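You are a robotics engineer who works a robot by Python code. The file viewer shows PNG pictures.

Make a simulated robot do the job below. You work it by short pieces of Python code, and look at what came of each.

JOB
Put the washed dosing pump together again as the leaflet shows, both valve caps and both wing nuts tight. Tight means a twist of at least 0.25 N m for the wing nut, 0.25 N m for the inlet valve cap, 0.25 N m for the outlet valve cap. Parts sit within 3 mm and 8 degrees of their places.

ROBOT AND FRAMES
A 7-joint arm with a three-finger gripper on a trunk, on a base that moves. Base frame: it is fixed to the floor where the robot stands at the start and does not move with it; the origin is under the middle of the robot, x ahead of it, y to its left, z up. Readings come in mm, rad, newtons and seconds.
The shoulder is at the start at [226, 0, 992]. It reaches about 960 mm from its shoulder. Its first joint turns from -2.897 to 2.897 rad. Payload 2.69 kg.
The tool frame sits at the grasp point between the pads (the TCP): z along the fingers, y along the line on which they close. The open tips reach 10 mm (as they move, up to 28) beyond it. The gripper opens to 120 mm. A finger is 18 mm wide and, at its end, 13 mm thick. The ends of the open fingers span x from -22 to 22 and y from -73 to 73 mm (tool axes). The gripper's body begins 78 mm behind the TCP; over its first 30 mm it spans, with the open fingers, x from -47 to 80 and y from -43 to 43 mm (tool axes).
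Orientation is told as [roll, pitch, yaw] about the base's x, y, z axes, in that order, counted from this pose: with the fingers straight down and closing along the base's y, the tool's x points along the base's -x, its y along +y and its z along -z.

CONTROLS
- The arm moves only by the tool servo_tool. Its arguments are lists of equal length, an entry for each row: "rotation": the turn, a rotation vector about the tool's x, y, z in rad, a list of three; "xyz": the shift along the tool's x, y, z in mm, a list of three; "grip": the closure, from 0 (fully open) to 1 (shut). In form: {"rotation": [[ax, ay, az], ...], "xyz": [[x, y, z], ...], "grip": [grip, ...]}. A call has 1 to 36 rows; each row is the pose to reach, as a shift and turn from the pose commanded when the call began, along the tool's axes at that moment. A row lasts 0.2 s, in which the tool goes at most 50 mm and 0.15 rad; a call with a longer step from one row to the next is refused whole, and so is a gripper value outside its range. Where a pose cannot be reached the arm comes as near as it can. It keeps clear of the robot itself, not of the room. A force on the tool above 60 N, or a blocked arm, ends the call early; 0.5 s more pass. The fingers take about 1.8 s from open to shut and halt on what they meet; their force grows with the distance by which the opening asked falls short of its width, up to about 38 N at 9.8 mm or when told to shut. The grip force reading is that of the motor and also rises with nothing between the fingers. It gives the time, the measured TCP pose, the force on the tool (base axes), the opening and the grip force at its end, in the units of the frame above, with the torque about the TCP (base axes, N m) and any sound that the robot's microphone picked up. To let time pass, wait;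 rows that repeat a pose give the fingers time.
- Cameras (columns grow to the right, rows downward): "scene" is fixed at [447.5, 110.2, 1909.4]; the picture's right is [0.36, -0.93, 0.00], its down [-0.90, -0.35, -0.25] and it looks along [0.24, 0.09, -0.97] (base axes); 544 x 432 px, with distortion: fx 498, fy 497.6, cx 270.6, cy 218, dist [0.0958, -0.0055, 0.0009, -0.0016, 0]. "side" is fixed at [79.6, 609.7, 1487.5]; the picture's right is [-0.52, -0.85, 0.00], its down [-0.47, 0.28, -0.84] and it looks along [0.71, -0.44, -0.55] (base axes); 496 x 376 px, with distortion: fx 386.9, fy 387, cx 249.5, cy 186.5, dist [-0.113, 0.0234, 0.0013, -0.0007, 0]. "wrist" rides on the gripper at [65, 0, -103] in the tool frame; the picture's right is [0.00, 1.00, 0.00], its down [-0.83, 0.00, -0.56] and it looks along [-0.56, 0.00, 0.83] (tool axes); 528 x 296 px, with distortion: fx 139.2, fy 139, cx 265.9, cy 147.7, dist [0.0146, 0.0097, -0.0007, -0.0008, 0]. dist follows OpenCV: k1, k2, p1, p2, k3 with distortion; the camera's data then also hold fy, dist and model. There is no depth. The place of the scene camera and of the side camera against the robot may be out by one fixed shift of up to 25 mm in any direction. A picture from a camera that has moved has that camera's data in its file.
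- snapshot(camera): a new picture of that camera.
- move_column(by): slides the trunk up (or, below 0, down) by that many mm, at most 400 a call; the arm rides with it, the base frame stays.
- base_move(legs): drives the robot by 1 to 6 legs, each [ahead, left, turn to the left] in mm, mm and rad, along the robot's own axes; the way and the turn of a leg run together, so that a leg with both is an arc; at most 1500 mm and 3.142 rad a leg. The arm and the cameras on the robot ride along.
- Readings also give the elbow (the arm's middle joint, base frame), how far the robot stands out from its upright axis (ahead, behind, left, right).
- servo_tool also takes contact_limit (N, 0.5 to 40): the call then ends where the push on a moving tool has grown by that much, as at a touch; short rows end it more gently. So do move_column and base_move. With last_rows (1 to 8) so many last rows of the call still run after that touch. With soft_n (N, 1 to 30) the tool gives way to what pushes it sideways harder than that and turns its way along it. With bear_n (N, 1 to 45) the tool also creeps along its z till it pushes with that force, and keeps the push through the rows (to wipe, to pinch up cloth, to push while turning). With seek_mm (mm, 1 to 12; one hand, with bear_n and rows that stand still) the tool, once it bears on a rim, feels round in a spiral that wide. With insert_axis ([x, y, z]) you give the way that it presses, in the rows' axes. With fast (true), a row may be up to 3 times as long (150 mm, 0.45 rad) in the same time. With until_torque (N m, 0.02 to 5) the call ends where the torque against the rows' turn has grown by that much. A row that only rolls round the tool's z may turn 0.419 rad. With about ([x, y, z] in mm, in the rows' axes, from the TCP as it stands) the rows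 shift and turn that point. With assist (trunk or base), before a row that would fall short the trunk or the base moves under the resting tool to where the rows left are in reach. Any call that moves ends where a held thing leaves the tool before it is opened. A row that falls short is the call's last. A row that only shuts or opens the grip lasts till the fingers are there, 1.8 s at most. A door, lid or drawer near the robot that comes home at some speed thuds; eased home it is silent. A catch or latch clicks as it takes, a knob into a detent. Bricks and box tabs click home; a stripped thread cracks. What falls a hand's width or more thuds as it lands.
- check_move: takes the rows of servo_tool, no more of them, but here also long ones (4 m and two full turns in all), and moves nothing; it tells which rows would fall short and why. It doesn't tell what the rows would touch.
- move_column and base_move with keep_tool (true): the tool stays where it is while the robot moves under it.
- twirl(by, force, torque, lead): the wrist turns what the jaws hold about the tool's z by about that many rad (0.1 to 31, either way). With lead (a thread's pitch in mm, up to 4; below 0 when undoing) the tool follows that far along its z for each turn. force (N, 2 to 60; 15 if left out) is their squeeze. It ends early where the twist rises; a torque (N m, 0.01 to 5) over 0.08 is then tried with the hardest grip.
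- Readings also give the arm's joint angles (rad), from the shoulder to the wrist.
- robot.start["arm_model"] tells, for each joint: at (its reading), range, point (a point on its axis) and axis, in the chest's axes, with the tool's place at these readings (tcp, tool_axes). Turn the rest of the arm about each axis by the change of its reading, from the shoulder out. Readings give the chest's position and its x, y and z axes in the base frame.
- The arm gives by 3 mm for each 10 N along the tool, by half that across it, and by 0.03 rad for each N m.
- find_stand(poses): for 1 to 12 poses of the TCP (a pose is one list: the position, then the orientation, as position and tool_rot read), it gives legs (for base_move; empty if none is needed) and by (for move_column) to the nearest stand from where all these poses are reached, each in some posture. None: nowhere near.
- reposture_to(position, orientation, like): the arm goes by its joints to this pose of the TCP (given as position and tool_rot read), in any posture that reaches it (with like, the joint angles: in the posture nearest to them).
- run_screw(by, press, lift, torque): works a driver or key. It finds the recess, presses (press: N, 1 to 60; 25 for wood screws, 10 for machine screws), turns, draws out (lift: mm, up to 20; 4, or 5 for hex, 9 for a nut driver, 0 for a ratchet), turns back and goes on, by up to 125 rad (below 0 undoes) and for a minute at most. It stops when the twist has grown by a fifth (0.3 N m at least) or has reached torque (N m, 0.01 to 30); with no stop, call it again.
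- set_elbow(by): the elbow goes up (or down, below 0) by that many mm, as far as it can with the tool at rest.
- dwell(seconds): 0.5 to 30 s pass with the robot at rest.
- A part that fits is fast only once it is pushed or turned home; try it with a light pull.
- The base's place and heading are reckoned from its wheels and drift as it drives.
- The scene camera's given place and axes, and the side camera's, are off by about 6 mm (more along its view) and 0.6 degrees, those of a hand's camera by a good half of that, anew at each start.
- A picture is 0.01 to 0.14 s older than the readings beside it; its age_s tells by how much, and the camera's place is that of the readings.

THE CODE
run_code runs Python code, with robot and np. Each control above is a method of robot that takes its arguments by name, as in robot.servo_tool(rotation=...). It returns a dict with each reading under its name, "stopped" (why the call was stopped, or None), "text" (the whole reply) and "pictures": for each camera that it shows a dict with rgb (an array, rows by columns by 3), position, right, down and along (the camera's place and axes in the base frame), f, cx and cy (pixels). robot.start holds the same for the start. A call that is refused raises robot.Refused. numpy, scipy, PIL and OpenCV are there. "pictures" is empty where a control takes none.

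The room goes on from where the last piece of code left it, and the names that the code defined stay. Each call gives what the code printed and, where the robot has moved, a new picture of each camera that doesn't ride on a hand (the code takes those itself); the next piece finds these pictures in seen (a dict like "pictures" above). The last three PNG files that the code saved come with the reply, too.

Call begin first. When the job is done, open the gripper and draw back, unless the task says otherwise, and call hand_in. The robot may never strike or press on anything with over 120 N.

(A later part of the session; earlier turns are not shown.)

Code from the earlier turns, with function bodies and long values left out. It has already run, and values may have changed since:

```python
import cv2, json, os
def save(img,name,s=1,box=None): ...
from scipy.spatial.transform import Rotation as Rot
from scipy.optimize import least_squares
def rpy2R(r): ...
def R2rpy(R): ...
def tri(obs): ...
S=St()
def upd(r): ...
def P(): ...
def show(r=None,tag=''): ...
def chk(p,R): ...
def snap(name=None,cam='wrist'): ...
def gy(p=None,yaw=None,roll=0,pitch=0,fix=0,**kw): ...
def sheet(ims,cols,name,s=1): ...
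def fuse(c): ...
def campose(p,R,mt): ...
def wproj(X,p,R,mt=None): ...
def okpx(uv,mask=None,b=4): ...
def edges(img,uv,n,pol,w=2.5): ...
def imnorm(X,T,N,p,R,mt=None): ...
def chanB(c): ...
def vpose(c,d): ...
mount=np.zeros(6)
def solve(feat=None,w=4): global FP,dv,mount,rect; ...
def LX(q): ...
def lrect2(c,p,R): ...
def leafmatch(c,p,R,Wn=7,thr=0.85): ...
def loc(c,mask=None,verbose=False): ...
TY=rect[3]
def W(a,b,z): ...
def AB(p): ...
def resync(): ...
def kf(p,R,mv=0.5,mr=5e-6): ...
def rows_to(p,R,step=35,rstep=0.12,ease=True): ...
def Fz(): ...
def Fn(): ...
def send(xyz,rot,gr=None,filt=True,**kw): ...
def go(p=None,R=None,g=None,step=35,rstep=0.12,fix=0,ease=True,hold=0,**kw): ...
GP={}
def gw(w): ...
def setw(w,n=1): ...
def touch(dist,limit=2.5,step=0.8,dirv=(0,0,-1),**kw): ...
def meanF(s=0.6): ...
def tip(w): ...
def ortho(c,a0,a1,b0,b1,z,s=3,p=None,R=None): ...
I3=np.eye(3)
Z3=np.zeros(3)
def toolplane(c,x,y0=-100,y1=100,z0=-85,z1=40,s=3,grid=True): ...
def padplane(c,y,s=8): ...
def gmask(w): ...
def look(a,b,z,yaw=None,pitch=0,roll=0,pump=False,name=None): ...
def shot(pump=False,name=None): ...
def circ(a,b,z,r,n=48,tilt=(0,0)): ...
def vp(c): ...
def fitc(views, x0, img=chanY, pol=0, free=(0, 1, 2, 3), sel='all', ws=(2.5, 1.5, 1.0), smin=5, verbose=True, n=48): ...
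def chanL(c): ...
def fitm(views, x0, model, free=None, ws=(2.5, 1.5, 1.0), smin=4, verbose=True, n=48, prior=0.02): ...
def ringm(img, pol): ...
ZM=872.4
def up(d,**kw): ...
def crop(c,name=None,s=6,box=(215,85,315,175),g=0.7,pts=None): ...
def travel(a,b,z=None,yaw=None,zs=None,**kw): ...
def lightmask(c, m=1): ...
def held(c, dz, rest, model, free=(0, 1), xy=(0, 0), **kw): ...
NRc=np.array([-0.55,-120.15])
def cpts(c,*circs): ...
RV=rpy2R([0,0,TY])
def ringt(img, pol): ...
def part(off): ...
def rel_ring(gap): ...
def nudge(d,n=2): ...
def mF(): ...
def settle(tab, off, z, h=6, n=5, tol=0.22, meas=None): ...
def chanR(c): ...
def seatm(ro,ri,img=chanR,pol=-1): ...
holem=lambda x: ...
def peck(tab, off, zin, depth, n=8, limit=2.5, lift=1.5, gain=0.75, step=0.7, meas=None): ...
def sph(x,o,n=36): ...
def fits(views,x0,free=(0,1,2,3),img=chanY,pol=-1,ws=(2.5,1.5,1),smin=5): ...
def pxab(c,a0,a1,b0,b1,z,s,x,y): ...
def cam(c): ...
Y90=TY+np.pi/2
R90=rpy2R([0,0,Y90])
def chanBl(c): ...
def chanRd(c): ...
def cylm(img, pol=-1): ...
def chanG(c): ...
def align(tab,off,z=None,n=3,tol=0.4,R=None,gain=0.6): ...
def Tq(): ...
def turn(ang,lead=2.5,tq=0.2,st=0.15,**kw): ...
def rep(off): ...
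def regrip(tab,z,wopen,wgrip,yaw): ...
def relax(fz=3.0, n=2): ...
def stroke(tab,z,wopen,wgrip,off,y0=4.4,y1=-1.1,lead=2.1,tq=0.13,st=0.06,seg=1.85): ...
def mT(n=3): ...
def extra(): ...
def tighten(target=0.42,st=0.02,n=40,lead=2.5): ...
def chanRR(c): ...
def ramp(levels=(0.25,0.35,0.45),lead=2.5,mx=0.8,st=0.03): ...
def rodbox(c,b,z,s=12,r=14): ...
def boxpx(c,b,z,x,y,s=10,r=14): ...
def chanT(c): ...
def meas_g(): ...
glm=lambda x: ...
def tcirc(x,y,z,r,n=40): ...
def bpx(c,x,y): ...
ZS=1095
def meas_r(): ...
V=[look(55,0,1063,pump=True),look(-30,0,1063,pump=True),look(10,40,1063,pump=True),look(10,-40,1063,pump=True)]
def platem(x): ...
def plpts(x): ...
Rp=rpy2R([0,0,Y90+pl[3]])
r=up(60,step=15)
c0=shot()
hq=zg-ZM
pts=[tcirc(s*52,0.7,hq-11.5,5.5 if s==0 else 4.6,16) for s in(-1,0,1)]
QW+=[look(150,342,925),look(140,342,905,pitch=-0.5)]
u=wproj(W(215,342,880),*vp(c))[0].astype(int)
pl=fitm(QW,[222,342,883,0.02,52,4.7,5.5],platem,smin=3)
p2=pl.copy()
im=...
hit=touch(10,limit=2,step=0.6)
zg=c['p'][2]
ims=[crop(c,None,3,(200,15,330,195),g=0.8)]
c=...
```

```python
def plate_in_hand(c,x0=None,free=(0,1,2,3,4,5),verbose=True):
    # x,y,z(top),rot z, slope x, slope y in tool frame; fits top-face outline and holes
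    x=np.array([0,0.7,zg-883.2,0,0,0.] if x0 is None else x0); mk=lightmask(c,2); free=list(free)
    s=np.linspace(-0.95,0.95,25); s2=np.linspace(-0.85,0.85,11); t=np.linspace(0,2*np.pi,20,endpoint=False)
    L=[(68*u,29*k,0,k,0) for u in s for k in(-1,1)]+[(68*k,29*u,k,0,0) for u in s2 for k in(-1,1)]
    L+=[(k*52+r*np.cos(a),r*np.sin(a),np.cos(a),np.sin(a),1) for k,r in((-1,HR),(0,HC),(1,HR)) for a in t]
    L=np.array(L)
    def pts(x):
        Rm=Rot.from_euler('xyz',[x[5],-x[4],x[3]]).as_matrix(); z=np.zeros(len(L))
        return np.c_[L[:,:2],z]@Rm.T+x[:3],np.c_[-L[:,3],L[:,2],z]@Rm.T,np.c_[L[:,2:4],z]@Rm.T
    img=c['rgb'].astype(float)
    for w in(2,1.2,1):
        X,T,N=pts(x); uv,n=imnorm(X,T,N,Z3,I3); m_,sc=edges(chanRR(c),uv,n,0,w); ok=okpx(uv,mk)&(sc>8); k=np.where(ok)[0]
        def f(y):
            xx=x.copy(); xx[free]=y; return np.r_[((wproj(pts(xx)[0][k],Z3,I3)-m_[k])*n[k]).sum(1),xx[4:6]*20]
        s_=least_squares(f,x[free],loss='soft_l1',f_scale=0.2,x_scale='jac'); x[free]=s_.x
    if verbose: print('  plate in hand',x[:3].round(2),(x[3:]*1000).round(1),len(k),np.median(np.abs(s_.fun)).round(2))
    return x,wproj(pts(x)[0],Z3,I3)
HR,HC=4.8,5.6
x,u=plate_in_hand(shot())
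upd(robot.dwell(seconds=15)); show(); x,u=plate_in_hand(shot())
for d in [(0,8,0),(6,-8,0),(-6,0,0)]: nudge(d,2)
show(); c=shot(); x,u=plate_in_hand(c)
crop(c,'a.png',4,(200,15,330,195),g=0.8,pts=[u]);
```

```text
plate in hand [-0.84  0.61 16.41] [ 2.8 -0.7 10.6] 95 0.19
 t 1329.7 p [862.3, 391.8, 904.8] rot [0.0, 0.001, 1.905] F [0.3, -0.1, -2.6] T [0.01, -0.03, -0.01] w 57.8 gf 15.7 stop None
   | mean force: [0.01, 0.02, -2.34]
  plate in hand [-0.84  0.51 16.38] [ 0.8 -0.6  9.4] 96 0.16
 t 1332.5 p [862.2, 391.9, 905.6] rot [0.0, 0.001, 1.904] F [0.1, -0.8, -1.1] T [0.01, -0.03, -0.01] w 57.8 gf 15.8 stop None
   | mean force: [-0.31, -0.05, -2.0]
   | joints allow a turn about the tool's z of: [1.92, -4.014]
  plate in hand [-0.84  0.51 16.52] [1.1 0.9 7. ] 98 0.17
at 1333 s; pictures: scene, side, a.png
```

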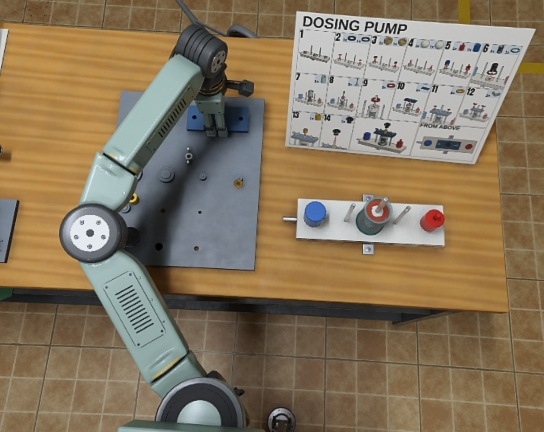

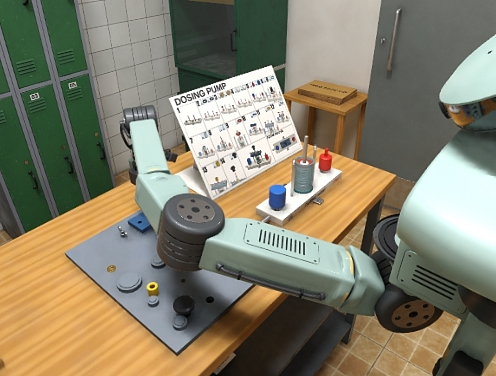

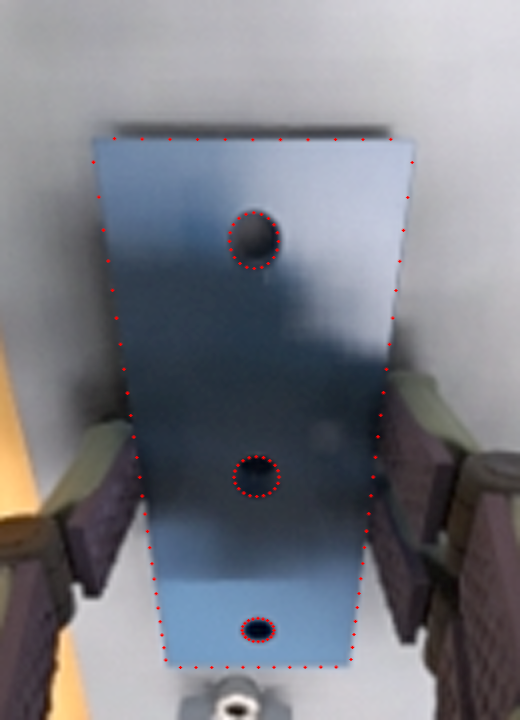

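```python
def fitrod(views,x0,z0,z1,img=chanB,free=(0,1,2,3,4),smin=5,pol=0):
    x=np.array(x0,float); free=list(free); s=np.linspace(0,1,16)
    def pts(x,o):
        A=W(x[0],x[1],z0);B=W(x[2],x[3],z1); d=(B-A)/np.linalg.norm(B-A); n=np.cross(d,o-A); n/=np.linalg.norm(n); C=A+s[:,None]*(B-A)
        return np.r_[C+n*x[4],C-n*x[4]],np.tile(d,(32,1)),np.r_[np.tile(n,(16,1)),np.tile(-n,(16,1))]
    for w in(2.5,1.5,1):
        ms=[]
        for c in views:
            p,R=vp(c); o,_=campose(p,R,mount); uv,n=imnorm(*pts(x,o),p,R); m_,sc=edges(img(c),uv,n,pol,w); k=np.where(okpx(uv,c['mask'])&(sc>smin))[0]; ms.append((k,m_[k],n[k],p,R,o))
        def f(y):
            xx=x.copy(); xx[free]=y; return np.concatenate([((wproj(pts(xx,o)[0][k],p,R)-m_)*n).sum(1) for k,m_,n,p,R,o in ms if len(k)]+[(y-np.array(x0)[free])*0.05])
        s_=least_squares(f,x[free],loss='soft_l1',f_scale=0.2); x[free]=s_.x
    print('rod',x.round(2),len(s_.fun),np.median(np.abs(s_.fun)).round(2)); return x
pr=fitrod(V[1:],[-0.7,0.6,-0.7,0.6,4.7],980,1040)
r=up(40,step=5); assert not r['stopped']; r=go(W(120,341,990),R90,step=10); assert not r['stopped']; r=go(W(40,300,1088),R90,step=10); assert not r['stopped']
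x,u=plate_in_hand(shot())
r=go(W(-0.6,0,1088),R90,step=14,hold=1); show(); c=shot(True); x,u=plate_in_hand(c,x)
crop(c,'a.png',4,(200,0,330,195),g=0.8,pts=[u]);
```

```text
rod [-0.39  0.38 -0.09  1.15  5.06] 88 0.15
  plate in hand [-0.66  0.74 16.11] [ 5.2 -5.1  7.6] 97 0.16
 t 1350.2 p [754.1, 0.1, 1087.6] rot [-0.003, -0.002, 1.878] F [1.2, -0.3, -2.6] T [-0.01, 0.0, 0.0] w 57.8 gf 15.2 stop None
   | joints allow a turn about the tool's z of: [2.793, -3.142]
  plate in hand [-0.82  0.65 16.62] [2.4 4.2 3.8] 105 0.13
at 1350 s; pictures: scene, side, a.png
```

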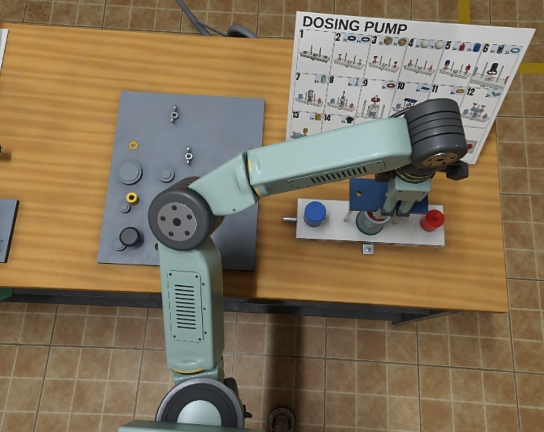

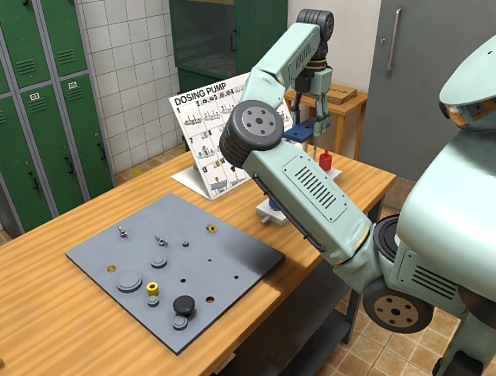

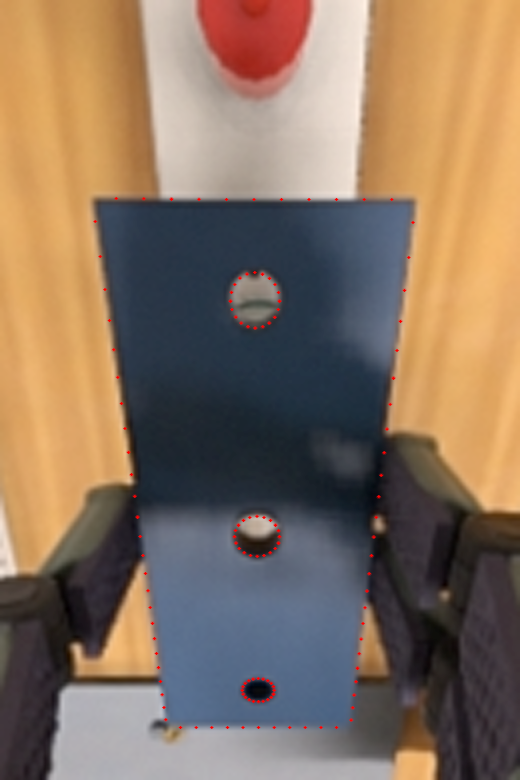

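```python
S.xm=None
def shot(pump=False,name=None):
    c=snap(name); c['mask']=gmask(c['w'])
    if pump: loc(c,c['mask'] if S.xm is None else c['mask']|S.xm)
    else:
        p,R=fuse(c); c['p']=(p+S.C)/2 if Fn()<3 else p; c['Rr']=R
    return c
M=np.zeros((296,528),np.uint8); cv2.fillConvexPoly(M,cv2.convexHull(np.round(u).astype(np.int32)),1); S.xm=cv2.dilate(M,np.ones((11,11),np.uint8))>0
off=np.array([-0.8,0.65,27.3]); xpl=x
def meas_p():
    c,q=part(off); c2=dict(c); c2['mask']=c['mask']|S.xm
    try:
        x=fitm([c2],[*NRc,894.3,38,18.6],cylm(chanG,1),free=(0,1),smin=10,verbose=False)
    except Exception as e: x=np.r_[NRc,0]
    print('    red cap err',(x[:2]-NRc).round(2),'yaw err mrad',round((R2rpy(c['Rr'])[2]-Y90)*1000,1),'rp',(R2rpy(c['Rr'])[:2]*1000).round(1),'fused',AB(c['p0']+c['R0']@off).round(2)); return c,q
Rq=rpy2R([0,0,Y90+0.002])
T1=np.array([-0.2,0.9])
c=align(T1,off,1049+27.3,R=Rq,tol=0.5,n=3); meas_p()
hit=touch(20,limit=2,step=0.7); c,q=meas_p(); print(hit,q); show()
crop(c,'a.png',4,(200,0,330,195),g=0.8);
```

```text
align: part [  -1.68    1.34 1048.68] err [ 1.48 -0.44] rpy [  -1.4   -1.5 1881.4]
  align: part [  -1.04    0.99 1049.04] err [ 0.84 -0.09] rpy [  -1.6   -1.2 1890.7]
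  align: part [   0.3     0.84 1048.3 ] err [-0.5   0.06] rpy [  -1.9   -0.4 1889.5]
  align: part [   0.48    0.8  1048.33] err [-0.68  0.1 ] rpy [  -1.9   -0.5 1889.5]
    red cap err [0.28 0.57] yaw err mrad 4.6 rp [-1.9 -0.5] fused [   0.92    0.76 1048.35]
    red cap err [-0.24 -0.21] yaw err mrad 3.7 rp [-2.6 -0.5] fused [  -0.43   -0.3  1028.05]
False [   0.307   -0.402 1028.05 ]
 t 1359.3 p [756.7, -2.8, 1055.7] rot [-0.003, -0.001, 1.887] F [-0.5, -1.1, -2.3] T [-0.02, 0.01, 0.02] w 57.8 gf 15.0 stop None
   | joints allow a turn about the tool's z of: [2.793, -3.142]
at 1359 s; pictures: scene, side, a.png
```

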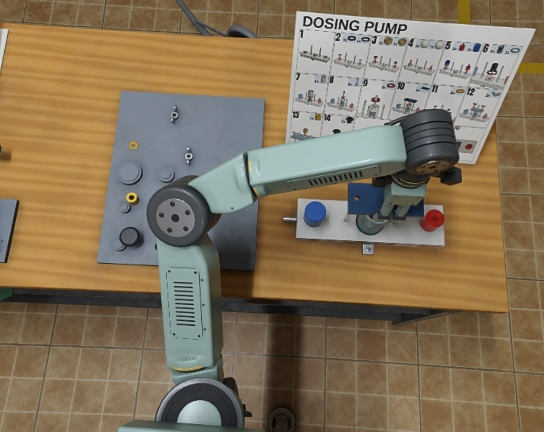

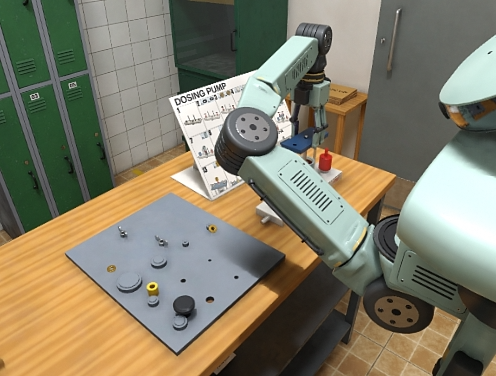

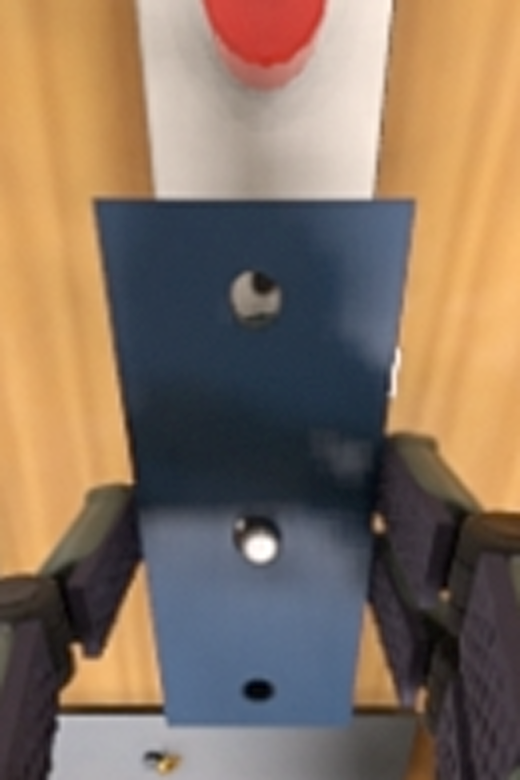

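```python
T2=np.array([-0.6,0.05])
nudge((-0.6,0.3,0),1)
hit=touch(25,limit=2,step=1.2); c,q=meas_p(); print(hit,q); assert not hit
c=align(T2,off,None,tol=0.45,n=2); meas_p()
ims=[crop(c,None,8,(240,55,290,100),g=0.8)]
hit=touch(33,limit=2.2,step=0.7); c,q=meas_p(); print(hit,q); show(); x,u=plate_in_hand(c,xpl)
save(ims[0],'b.png'); crop(c,'a.png',4,(200,0,330,195),g=0.8);
```

```text
red cap err [0.1  0.66] yaw err mrad 4.2 rp [-1.9 -1.4] fused [  -0.53    0.97 1003.85]
False [  -0.75     0.976 1003.413]
  align: part [  -0.75    0.98 1003.42] err [ 0.15 -0.93] rpy [  -1.9   -1.4 1889.1]
  align: part [  -1.04    1.1  1003.66] err [ 0.44 -1.05] rpy [  -1.5   -1.3 1889.1]
  align: part [  -0.66   -0.22 1002.24] err [0.06 0.27] rpy [  -1.2   -0.6 1889.2]
    red cap err [0.02 0.41] yaw err mrad 4.3 rp [-1.2 -0.6] fused [  -0.28   -0.25 1002.64]
    red cap err [-0.03  0.2 ] yaw err mrad 4.7 rp [-0.6 -1. ] fused [ -0.19   0.09 985.64]
True [  0.043   0.083 985.625]
 t 1371.7 p [757.3, -0.9, 1012.9] rot [-0.002, -0.001, 1.887] F [0.9, 0.5, -2.6] T [0.0, 0.04, -0.02] w 57.8 gf 15.0 stop stopped in row 28: the force on the tool changed by as much as was asked; the commanded pose now lies on the row's line, as far along as the tool got
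   | joints allow a turn about the tool's z of: [2.967, -3.142]
   | stopped in row 28: the force on the tool changed by as much as was asked; the commanded pose now lies on the row's line, as far along as the tool got
  plate in hand [-0.84  0.67 16.82] [3.1 0.6 8.4] 89 0.18
at 1372 s; pictures: scene, side, b.png, a.png
```

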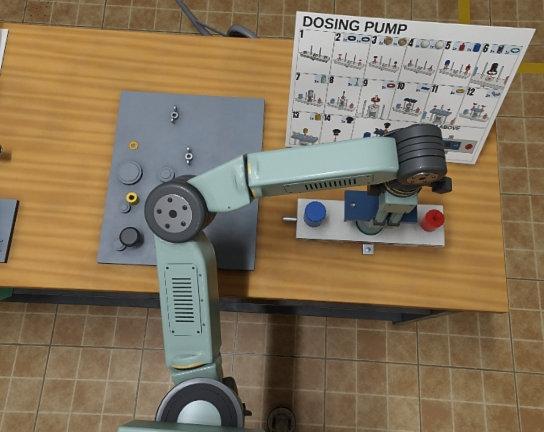

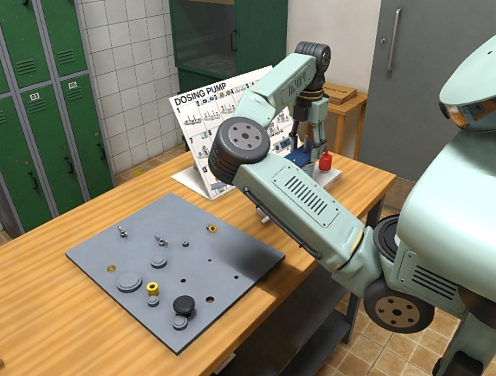

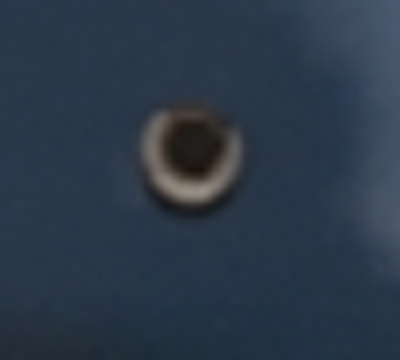

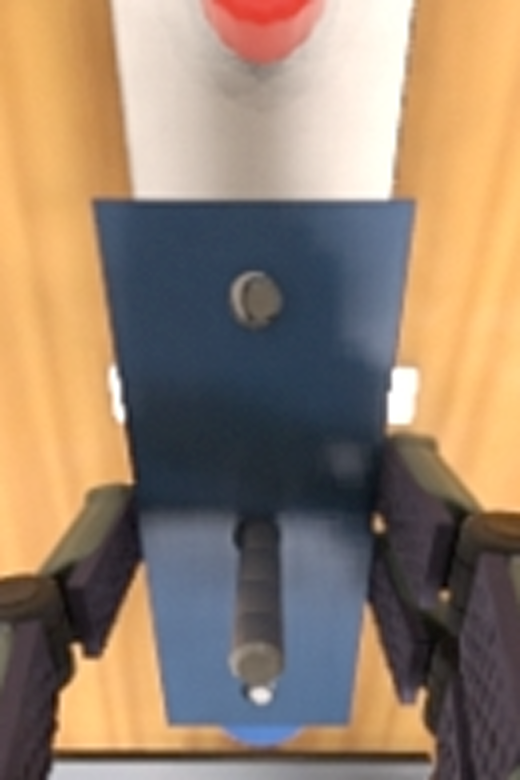

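```python
for i in range(6):
    e=T2-q[:2]; nudge((0.7*e[0],0.7*e[1],0),1); hit=touch(max(q[2]-969,2),limit=3.5,step=0.7); c,q=part(off); print(hit,q,S.r['wrist_force'],S.r['wrist_torque'])
    if q[2]<974.3: break
for i in range(5):
    nudge((0,0,-0.7),1); f=mF(); c,q=part(off); print(f,Tq(),q)
    if f[2]>2.5: break
x,u=plate_in_hand(c,xpl); crop(c,'a.png',4,(200,0,330,195),g=0.8);
```

```text
True [  0.063   0.702 973.817] [-0.5, 0.5, -1.9] [0.0, 0.05, -0.01]
[-0.034  0.348 -0.43 ] [0.022 0.003 0.   ] [ -0.001   0.799 973.694]
[-0.098 -0.431  2.3  ] [ 0.075  0.07  -0.06 ] [ -0.067   0.824 973.622]
[0.208 0.09  2.44 ] [0.047 0.048 0.04 ] [ -0.071   0.826 973.631]
[0.589 1.133 4.73 ] [0.063 0.032 0.01 ] [ -0.131   0.626 973.575]
  plate in hand [-0.89  0.62 16.71] [2.8 1.1 7.4] 80 0.13
at 1380 s; pictures: scene, side, a.png
```

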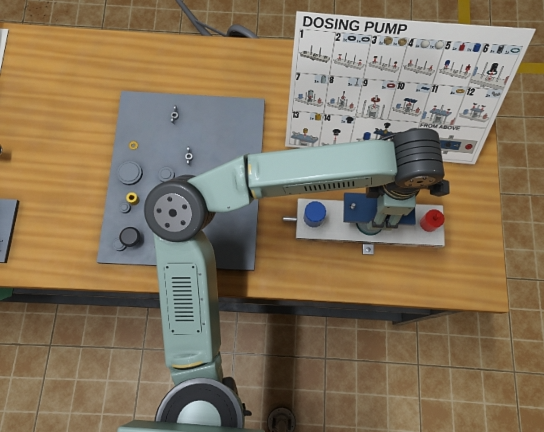

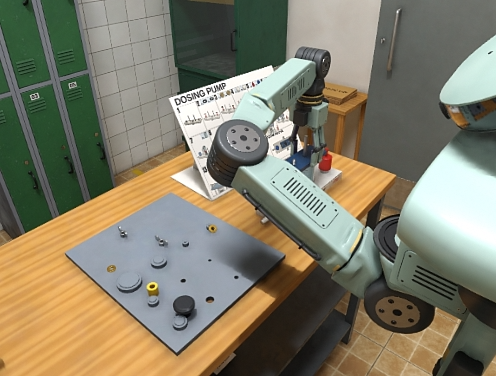

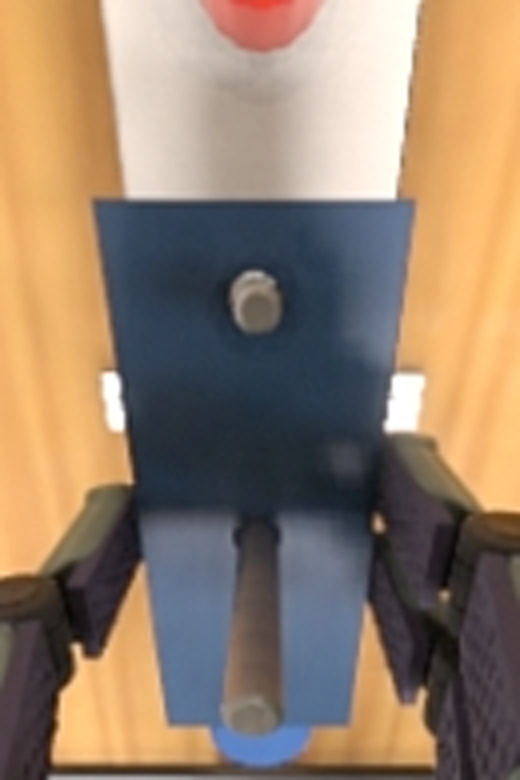

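```python
nudge((0,0,1.4),1); setw(72); resync(); S.xm=None
r=go(W(-0.5,0,ZS),R90,step=8,contact_limit=3); assert not r['stopped']
setw(70); travel(72,284,935)
WB=[shot(),look(110,284,930),look(35,284,925),look(20,284,905,pitch=-0.5)]
look(40,284,935); WB+=[look(72,284,925,yaw=Y90),look(72,320,925,yaw=Y90),look(72,240,915,yaw=Y90),look(72,228,905,yaw=Y90,pitch=-0.5)]
look(72,250,945,yaw=Y90)
for v in WB: v['mask']=lightmask(v,2)
ims=[]
for c in WB:
    u=wproj(W(74,284,878),*vp(c))[0].astype(int); ims.append(crop(c,None,7,(u[0]-25,u[1]-25,u[0]+25,u[1]+25),g=0.7)[::-1,::-1])
sheet(ims,4,'a.png')
```

```text
at 1412 s; pictures: scene, side, a.png
```

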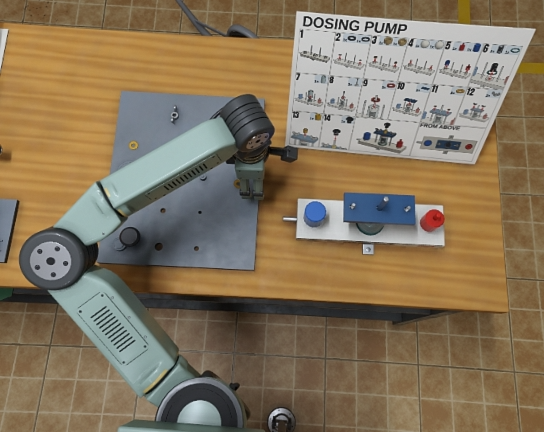

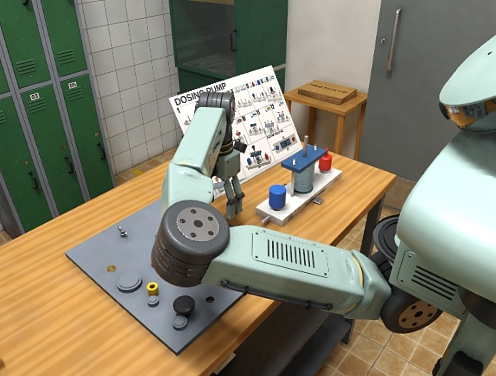

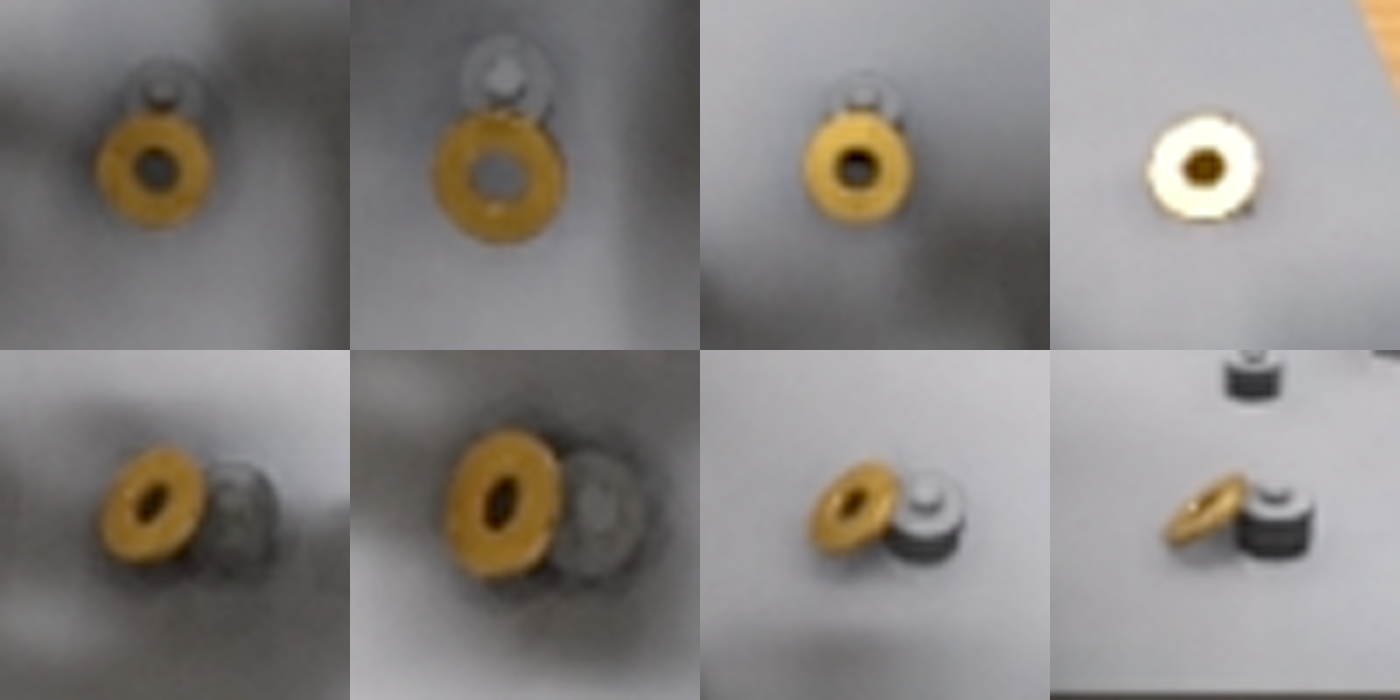

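```python
def wpx(c,x,y):
    u=wproj(W(74,284,878),*vp(c))[0].astype(int); return (u[0]-25+(350-x-0.5)/7-0.5,u[1]-25+(350-y-0.5)/7-0.5)
cs=[(156,169),(149,177),(157,168),(154,167),(152,154),(152,153),(152,153),(155,158)]
X,e=tri([(cam(c),wpx(c,*p_)) for c,p_ in zip(WB,cs)]); wb=AB(X); print(wb,e)
setw(32); gy(W(wb[0],wb[1]-0.9,935),TY)
r=go(W(wb[0],wb[1]-0.9,874.5+tip(20)),RV,step=3,contact_limit=2.5); assert not r['stopped']
c=shot(); ims=[crop(c,None,6,(230,95,300,165))]; print(AB(c['p']))
setw(24); setw(16,2); show(); c=shot(); ims.append(crop(c,None,6,(230,95,300,165))); sheet(ims,2,'a.png')
```

```text
[ 72.153 286.019 879.342] [array([-0.1, -0.3]), array([-0.4, -0.3]), array([-0.2, -0. ]), array([-0.3, -0.1]), array([-0.2,  0.4]), array([0. , 0.7]), array([-0.3,  0.1]), array([-0.1, -0. ])]
[ 71.998 284.64  902.322]
 t 1422.1 p [737.7, 292.2, 902.7] rot [0.003, 0.002, 0.317] F [-0.6, 0.2, -0.4] T [-0.02, -0.02, 0.02] w 18.3 gf 6.9 stop None
   | mean force: [0.02, 0.02, 0.05]
   | joints allow a turn about the tool's z of: [0.873, -5.236]
at 1422 s; pictures: scene, side, a.png
```

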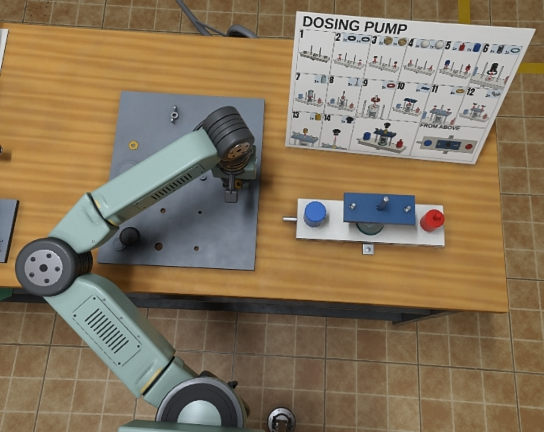

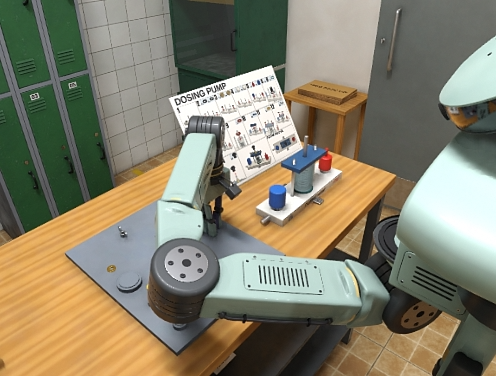

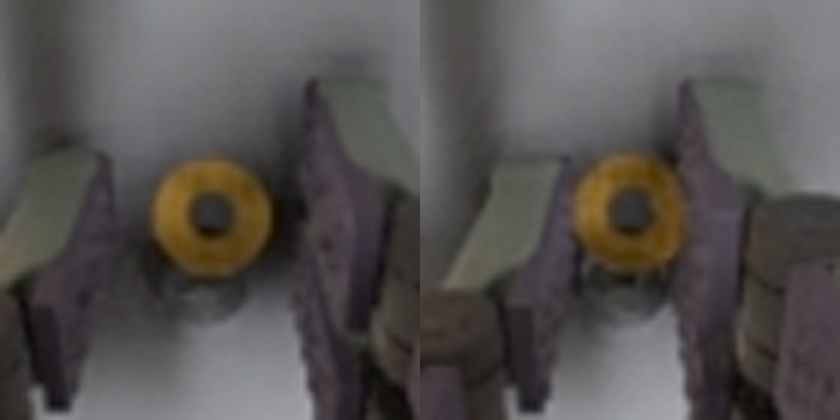

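```python
nudge((-4,0,5),3); r=up(10,step=4); show(); go(W(35,300,912),RV,step=10)
hit=touch(14,limit=1.5,step=0.6); c=shot(); print(hit,AB(c['p'])); ims=[crop(c,None,6,(230,95,300,165))]
nudge((0,0,0.5),1); setw(30); resync(); up(14,step=5); setw(50)
WB=[shot(),look(75,300,922),look(10,300,922)]
ims.append(crop(WB[0],None,6,(230,85,300,155)))
YA=TY+0.35
go(W(35,300,960)); gy(W(150,523,960),YA); WA=[look(150,523,922,yaw=YA),look(185,533,922,yaw=YA),look(120,515,922,yaw=YA)]
ims.append(crop(WA[0],None,6,(230,85,300,155))); sheet(ims,3,'a.png')
for v in WA+WB: v['mask']=lightmask(v,2)
def chanYl(c):
    if 'Yl' not in c: f=c['rgb'].astype(float); c['Yl']=150*(f[...,0]-f[...,2])/(f[...,0]+f[...,2]+30)
    return c['Yl']
def findy(c,a,b,z,rad=18):
    o=ortho(c,a-rad,a+rad,b-rad,b+rad,z,4).astype(float); m=(o[...,0]-o[...,2])/(o[...,0]+o[...,2]+30)>0.2; yy,xx=np.nonzero(m); return a+rad-yy.mean()/4,b+rad-xx.mean()/4
wb=fitm(WB,[*findy(WB[0],35,300,874),ZM,2.5,9.8,4.3],ringm(chanYl,-1),free=(0,1,4,5)); wa=fitm(WA,[*findy(WA[0],150,523,874),ZM,2.5,9.8,4.3],ringm(chanYl,-1),free=(0,1,4,5))
```

```text
t 1424.7 p [732.9, 290.3, 916.3] rot [0.003, 0.0, 0.315] F [0.6, -0.6, 0.1] T [-0.02, -0.03, 0.03] w 18.3 gf 6.4 stop None
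   | joints allow a turn about the tool's z of: [0.873, -5.236]
True [ 35.082 300.181 901.557]
fit [ 33.91 301.57 872.4    2.5   10.6    3.36] n 283 med 0.15
fit [152.92 525.82 872.4    2.5   10.02   3.15] n 273 med 0.22
at 1445 s; pictures: scene, side, a.png
```

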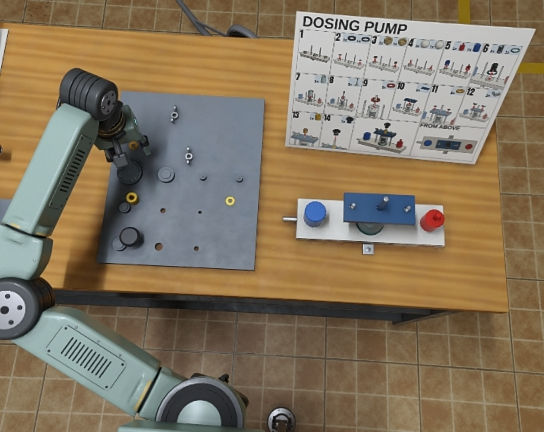

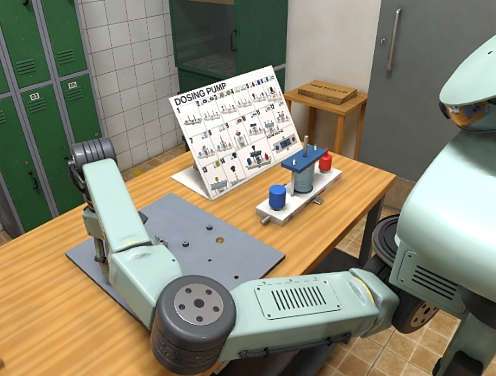

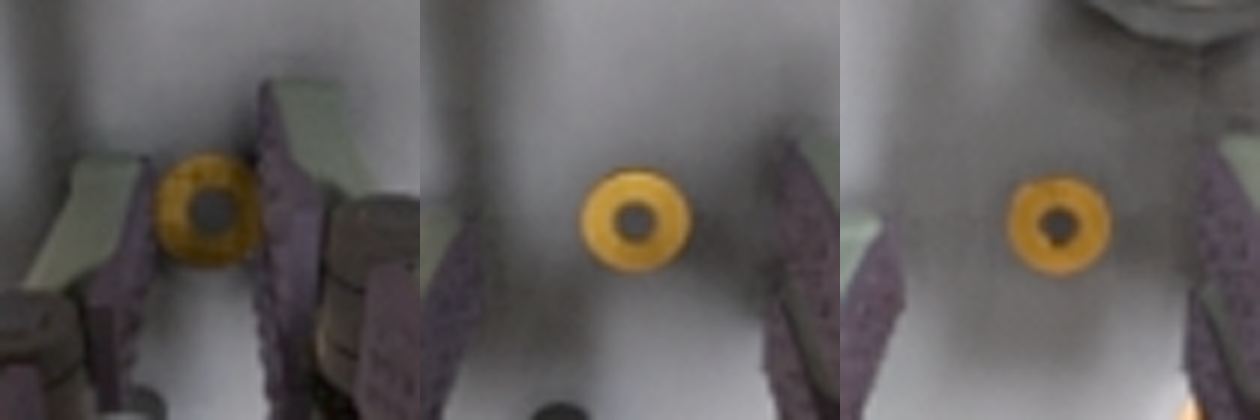

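```python
def pick_washer(x0,yaw):
    R=rpy2R([0,0,yaw]); yo=R@np.array([0,-1.0,0])
    setw(27); gy(W(x0[0],x0[1],909)+yo,yaw,fix=1,step=6); c=shot(); c['mask']=lightmask(c)
    x=fitm([c],x0,ringm(chanYl,-1),free=(0,1))
    go(W(x[0],x[1],905)+yo,R,step=3); hit=touch(9,limit=1.8,step=0.5); print(hit,S.C[2]-tip(27))
    nudge((0,0,-0.5),1); print(mF())
    setw(23); setw(15.5,2); show(); zg=shot()['p'][2]
    up(5,step=1.2); c=shot(); show()
    return c,zg
c,zg=pick_washer(wa,YA); crop(c,'a.png',8,(235,100,295,155));
```

```text
fit [152.84 526.43 872.4    2.5   10.02   3.15] n 93 med 0.19
True 872.4957409897911
[ 0.304 -0.099  0.46 ]
 t 1454.2 p [739.2, 546.9, 901.7] rot [0.003, -0.003, 0.665] F [-0.6, 0.6, 3.5] T [0.0, -0.04, 0.02] w 14.9 gf 0.0 stop None
   | mean force: [0.05, 0.28, 2.1]
   | joints allow a turn about the tool's z of: [0.524, -5.585]
 t 1456.1 p [740.7, 546.8, 905.6] rot [0.003, -0.001, 0.665] F [-0.1, -1.0, 0.4] T [0.01, 0.01, -0.01] w 15.5 gf 0.0 stop None
   | joints allow a turn about the tool's z of: [0.524, -5.585]
at 1456 s; pictures: scene, side, a.png
```

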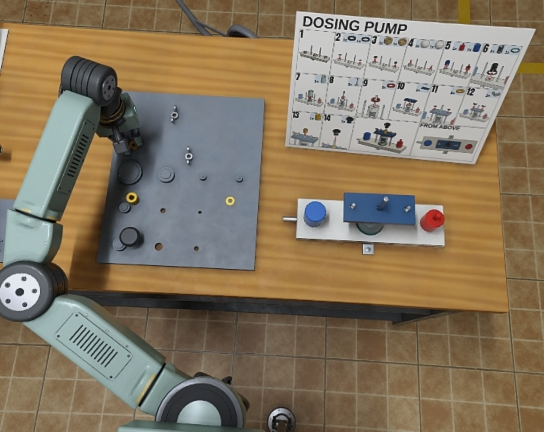

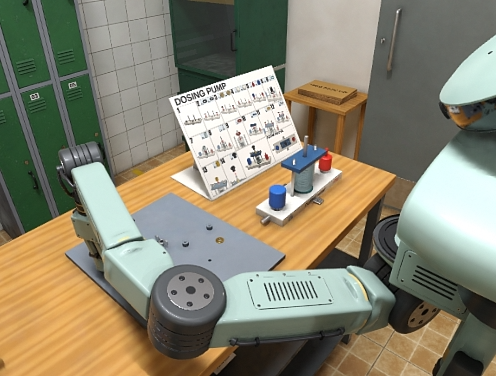

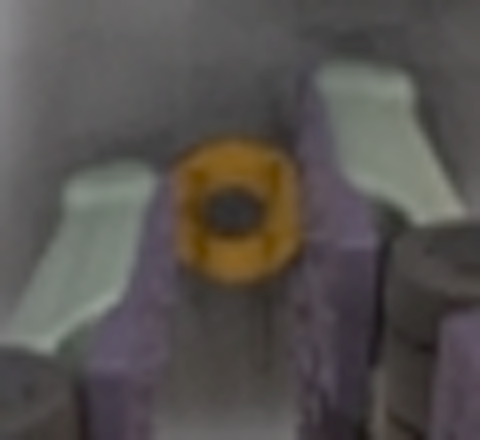

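```python
def pick_washer(x0,yaw,fz=7,wg=15.5):
    R=rpy2R([0,0,yaw]); yo=R@np.array([0,-1.0,0])
    setw(27); gy(W(x0[0],x0[1],909)+yo,yaw,fix=1,step=6); c=shot(); c['mask']=lightmask(c)
    x=fitm([c],x0,ringm(chanYl,-1),free=(0,1),ws=(4,2.5,1.5,1))
    go(W(x[0],x[1],905)+yo,R,step=3); hit=touch(9,limit=1.8,step=0.5); print(hit,S.C[2]-tip(27))
    for i in range(4):
        f=mF() if i else np.zeros(3)
        if f[2]>fz-1.2: break
        nudge((0,0,-(fz-f[2])/3.3),2)
    print('pre',mF(),shot()['p'][2])
    setw(23,2); print(mF(),S.r['gripper_width']); setw(wg,3); show(); zg=shot()['p'][2]
    nudge((0,0,7),5); resync(); c=shot(); show()
    return c,zg
up(5,step=3)
c,zg=pick_washer(wa,YA); crop(c,'a.png',8,(235,100,295,155));
```

```text
fit [153.65 526.28 872.4    2.5   10.02   3.15] n 91 med 0.21
True 871.8561159772125
pre [0.589 0.744 6.03 ] 899.8623553597627
[0.482 0.674 6.08 ] 23.2
 t 1465.5 p [740.0, 545.8, 901.3] rot [-0.002, -0.005, 0.657] F [1.0, 0.5, 7.6] T [0.04, 0.01, 0.0] w 15.0 gf 0.1 stop None
   | mean force: [0.15, 0.41, 7.29]
   | joints allow a turn about the tool's z of: [0.524, -5.585]
 t 1467.0 p [741.2, 547.1, 905.7] rot [-0.001, -0.002, 0.659] F [0.5, -0.1, 0.4] T [-0.01, 0.03, 0.02] w 15.0 gf 0.0 stop None
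   | mean force: [0.06, 0.29, 0.22]
   | joints allow a turn about the tool's z of: [0.349, -5.585]
at 1467 s; pictures: scene, side, a.png
```

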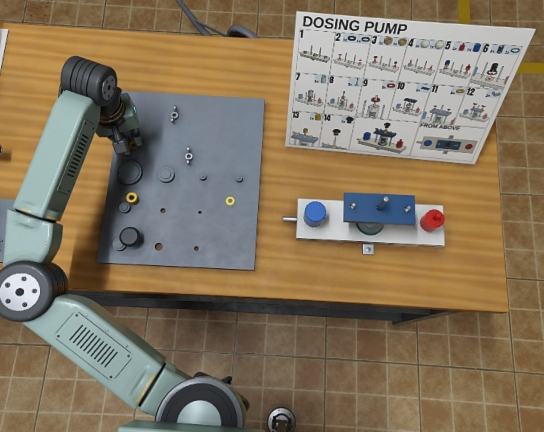

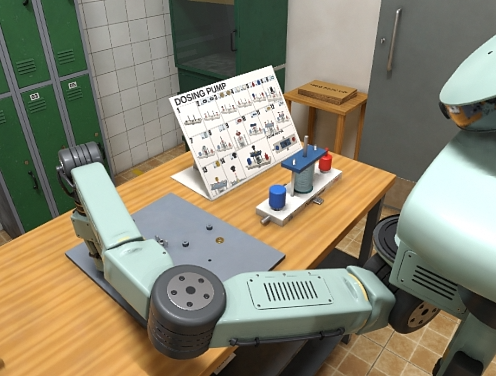

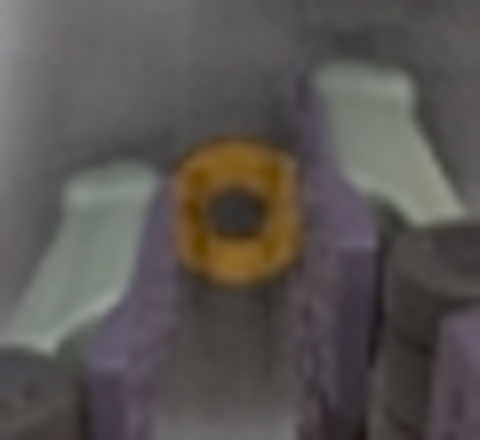

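```python
def down_at(x0,yaw,fz=5,w0=27):
    R=rpy2R([0,0,yaw]); yo=R@np.array([0,-1.0,0])
    setw(w0); gy(W(x0[0],x0[1],909)+yo,yaw,fix=1,step=6); c=shot(); c['mask']=lightmask(c)
    x=fitm([c],x0,ringm(chanYl,-1),free=(0,1),ws=(4,2.5,1.5,1))
    go(W(x[0],x[1],905)+yo,R,step=3); hit=touch(9,limit=1.8,step=0.5); print(hit,S.C[2]-tip(w0))
    for i in range(4):
        f=mF() if i else np.zeros(3)
        if f[2]>fz-1.2: break
        nudge((0,0,-(fz-f[2])/3.3),2)
    print('pre',mF(),shot()['p'][2])
    return x
up(5,step=3); x=down_at(wa,YA,5)
ims=[]
for w in (22.5,18.6):
    setw(w,3); c=shot(); print(w,mF(),S.r['gripper_width'],S.r['gripper_force'],c['p'][2],S.r['time']); ims.append(crop(c,None,8,(235,100,295,155)))
sheet(ims,2,'a.png')
```

```text
fit [153.48 526.39 872.4    2.5   10.02   3.15] n 87 med 0.22
True 872.2746606328094
pre [0.502 0.962 4.24 ] 900.2173632968554
22.5 [0.115 1.519 3.84 ] 22.2 0.1 900.73941656121 1476.1
18.6 [0.05 0.93 3.94] 19.6 0.0 900.4812118558756 1477.1
at 1477 s; pictures: scene, side, a.png
```

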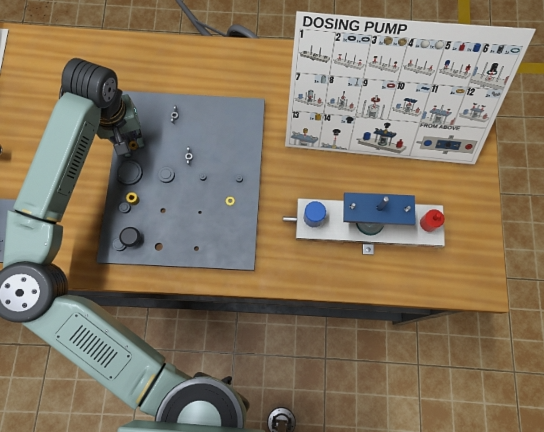

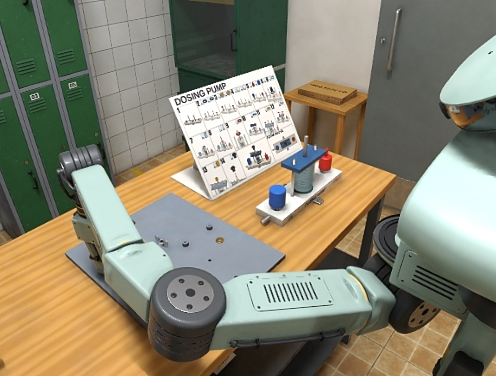

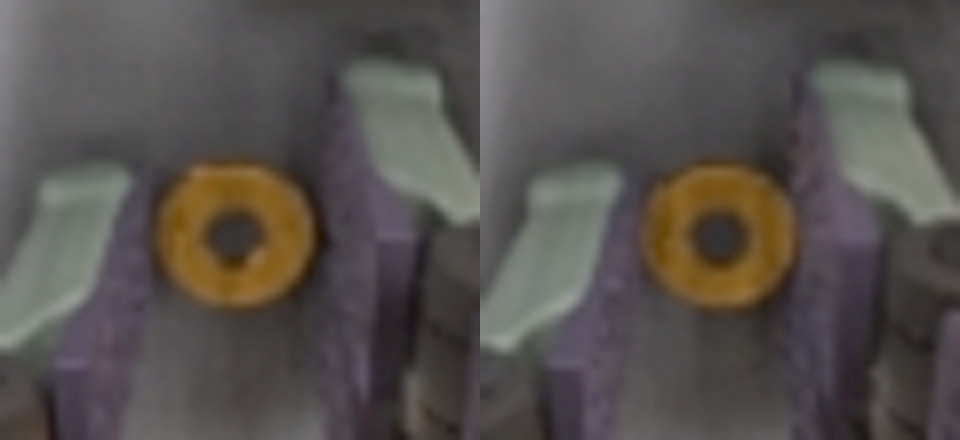

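```python
for w in (17.8,17.0,16.3):
    setw(w,3); c=shot(); print(w,mF(),S.r['gripper_width'],S.r['gripper_force'],c['p'][2],S.r['time'])
    if S.r['gripper_force']>1.5 or S.r['gripper_width']<17.2: break
crop(c,'a.png',8,(235,100,295,155));
```

```text
17.8 [-0.096 -0.326  4.1  ] 17.0 0.1 901.1919485522096 1477.9
at 1478 s; pictures: scene, side, a.png
```

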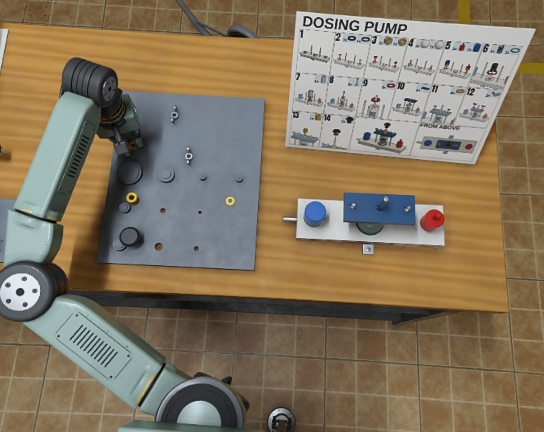

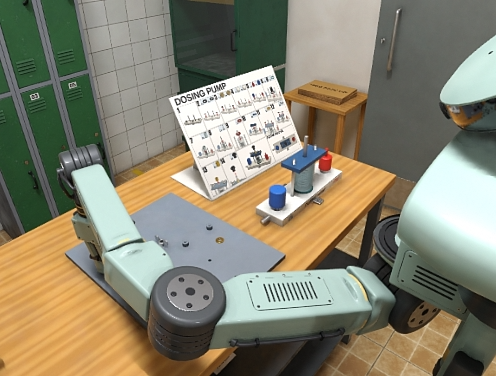

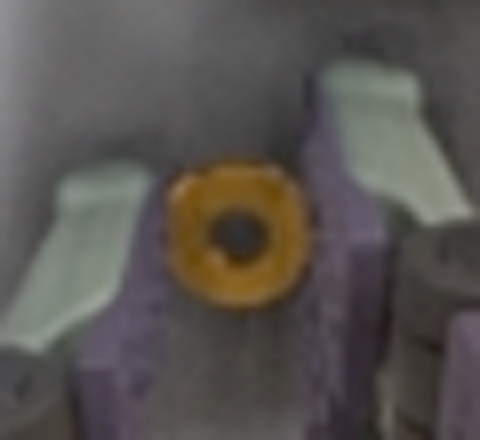

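```python
for w in (13.5,10,6.5,3,6.5,10,13.5,17,20.5,24,28,32,36,32,28,24):
    setw(w,5); print(w,S.r['gripper_width'],S.r['gripper_force'],mF().round(2),P()[2])
c=shot(); 
im=toolplane(GP[0.8],22,0,35,5,35,20,grid=True); im2=toolplane(GP[0.8],9,-35,0,5,35,20,grid=True); sheet([im2,im],2,'a.png')
```

```text
13.5 12.7 0.0 [0.08 0.57 6.24] 901.5
10 9.6 0.0 [-0.02  0.24  5.6 ] 901.2
6.5 4.0 0.1 [ 0.36 -0.63  5.44] 900.0
3 0.0 31.8 [ 0.22 -0.25  3.74] 900.0
6.5 6.0 0.1 [ 0.26 -0.84  5.91] 900.4
10 9.9 0.0 [ 0.06 -0.47  2.55] 900.8
13.5 12.9 0.1 [ 0.28 -0.44  3.36] 901.6
17 16.7 0.1 [ 0.07 -0.51  3.2 ] 901.4
20.5 20.6 0.1 [ 0.24 -0.15  3.29] 901.6
24 23.5 0.0 [ 0.45 -0.7   4.63] 901.8
28 27.7 0.1 [-0.1  -0.09  0.43] 902.0
32 31.5 0.0 [-0.04 -0.13  1.97] 902.0
36 35.4 0.2 [ 0.11 -0.54  2.42] 901.9
32 31.7 0.4 [ 0.15 -0.09  1.05] 902.6
28 27.8 0.0 [0.07 0.27 1.87] 902.5
24 23.4 0.0 [ 0.12 -0.18  0.35] 902.5
at 1509 s; pictures: scene, side, a.png
```

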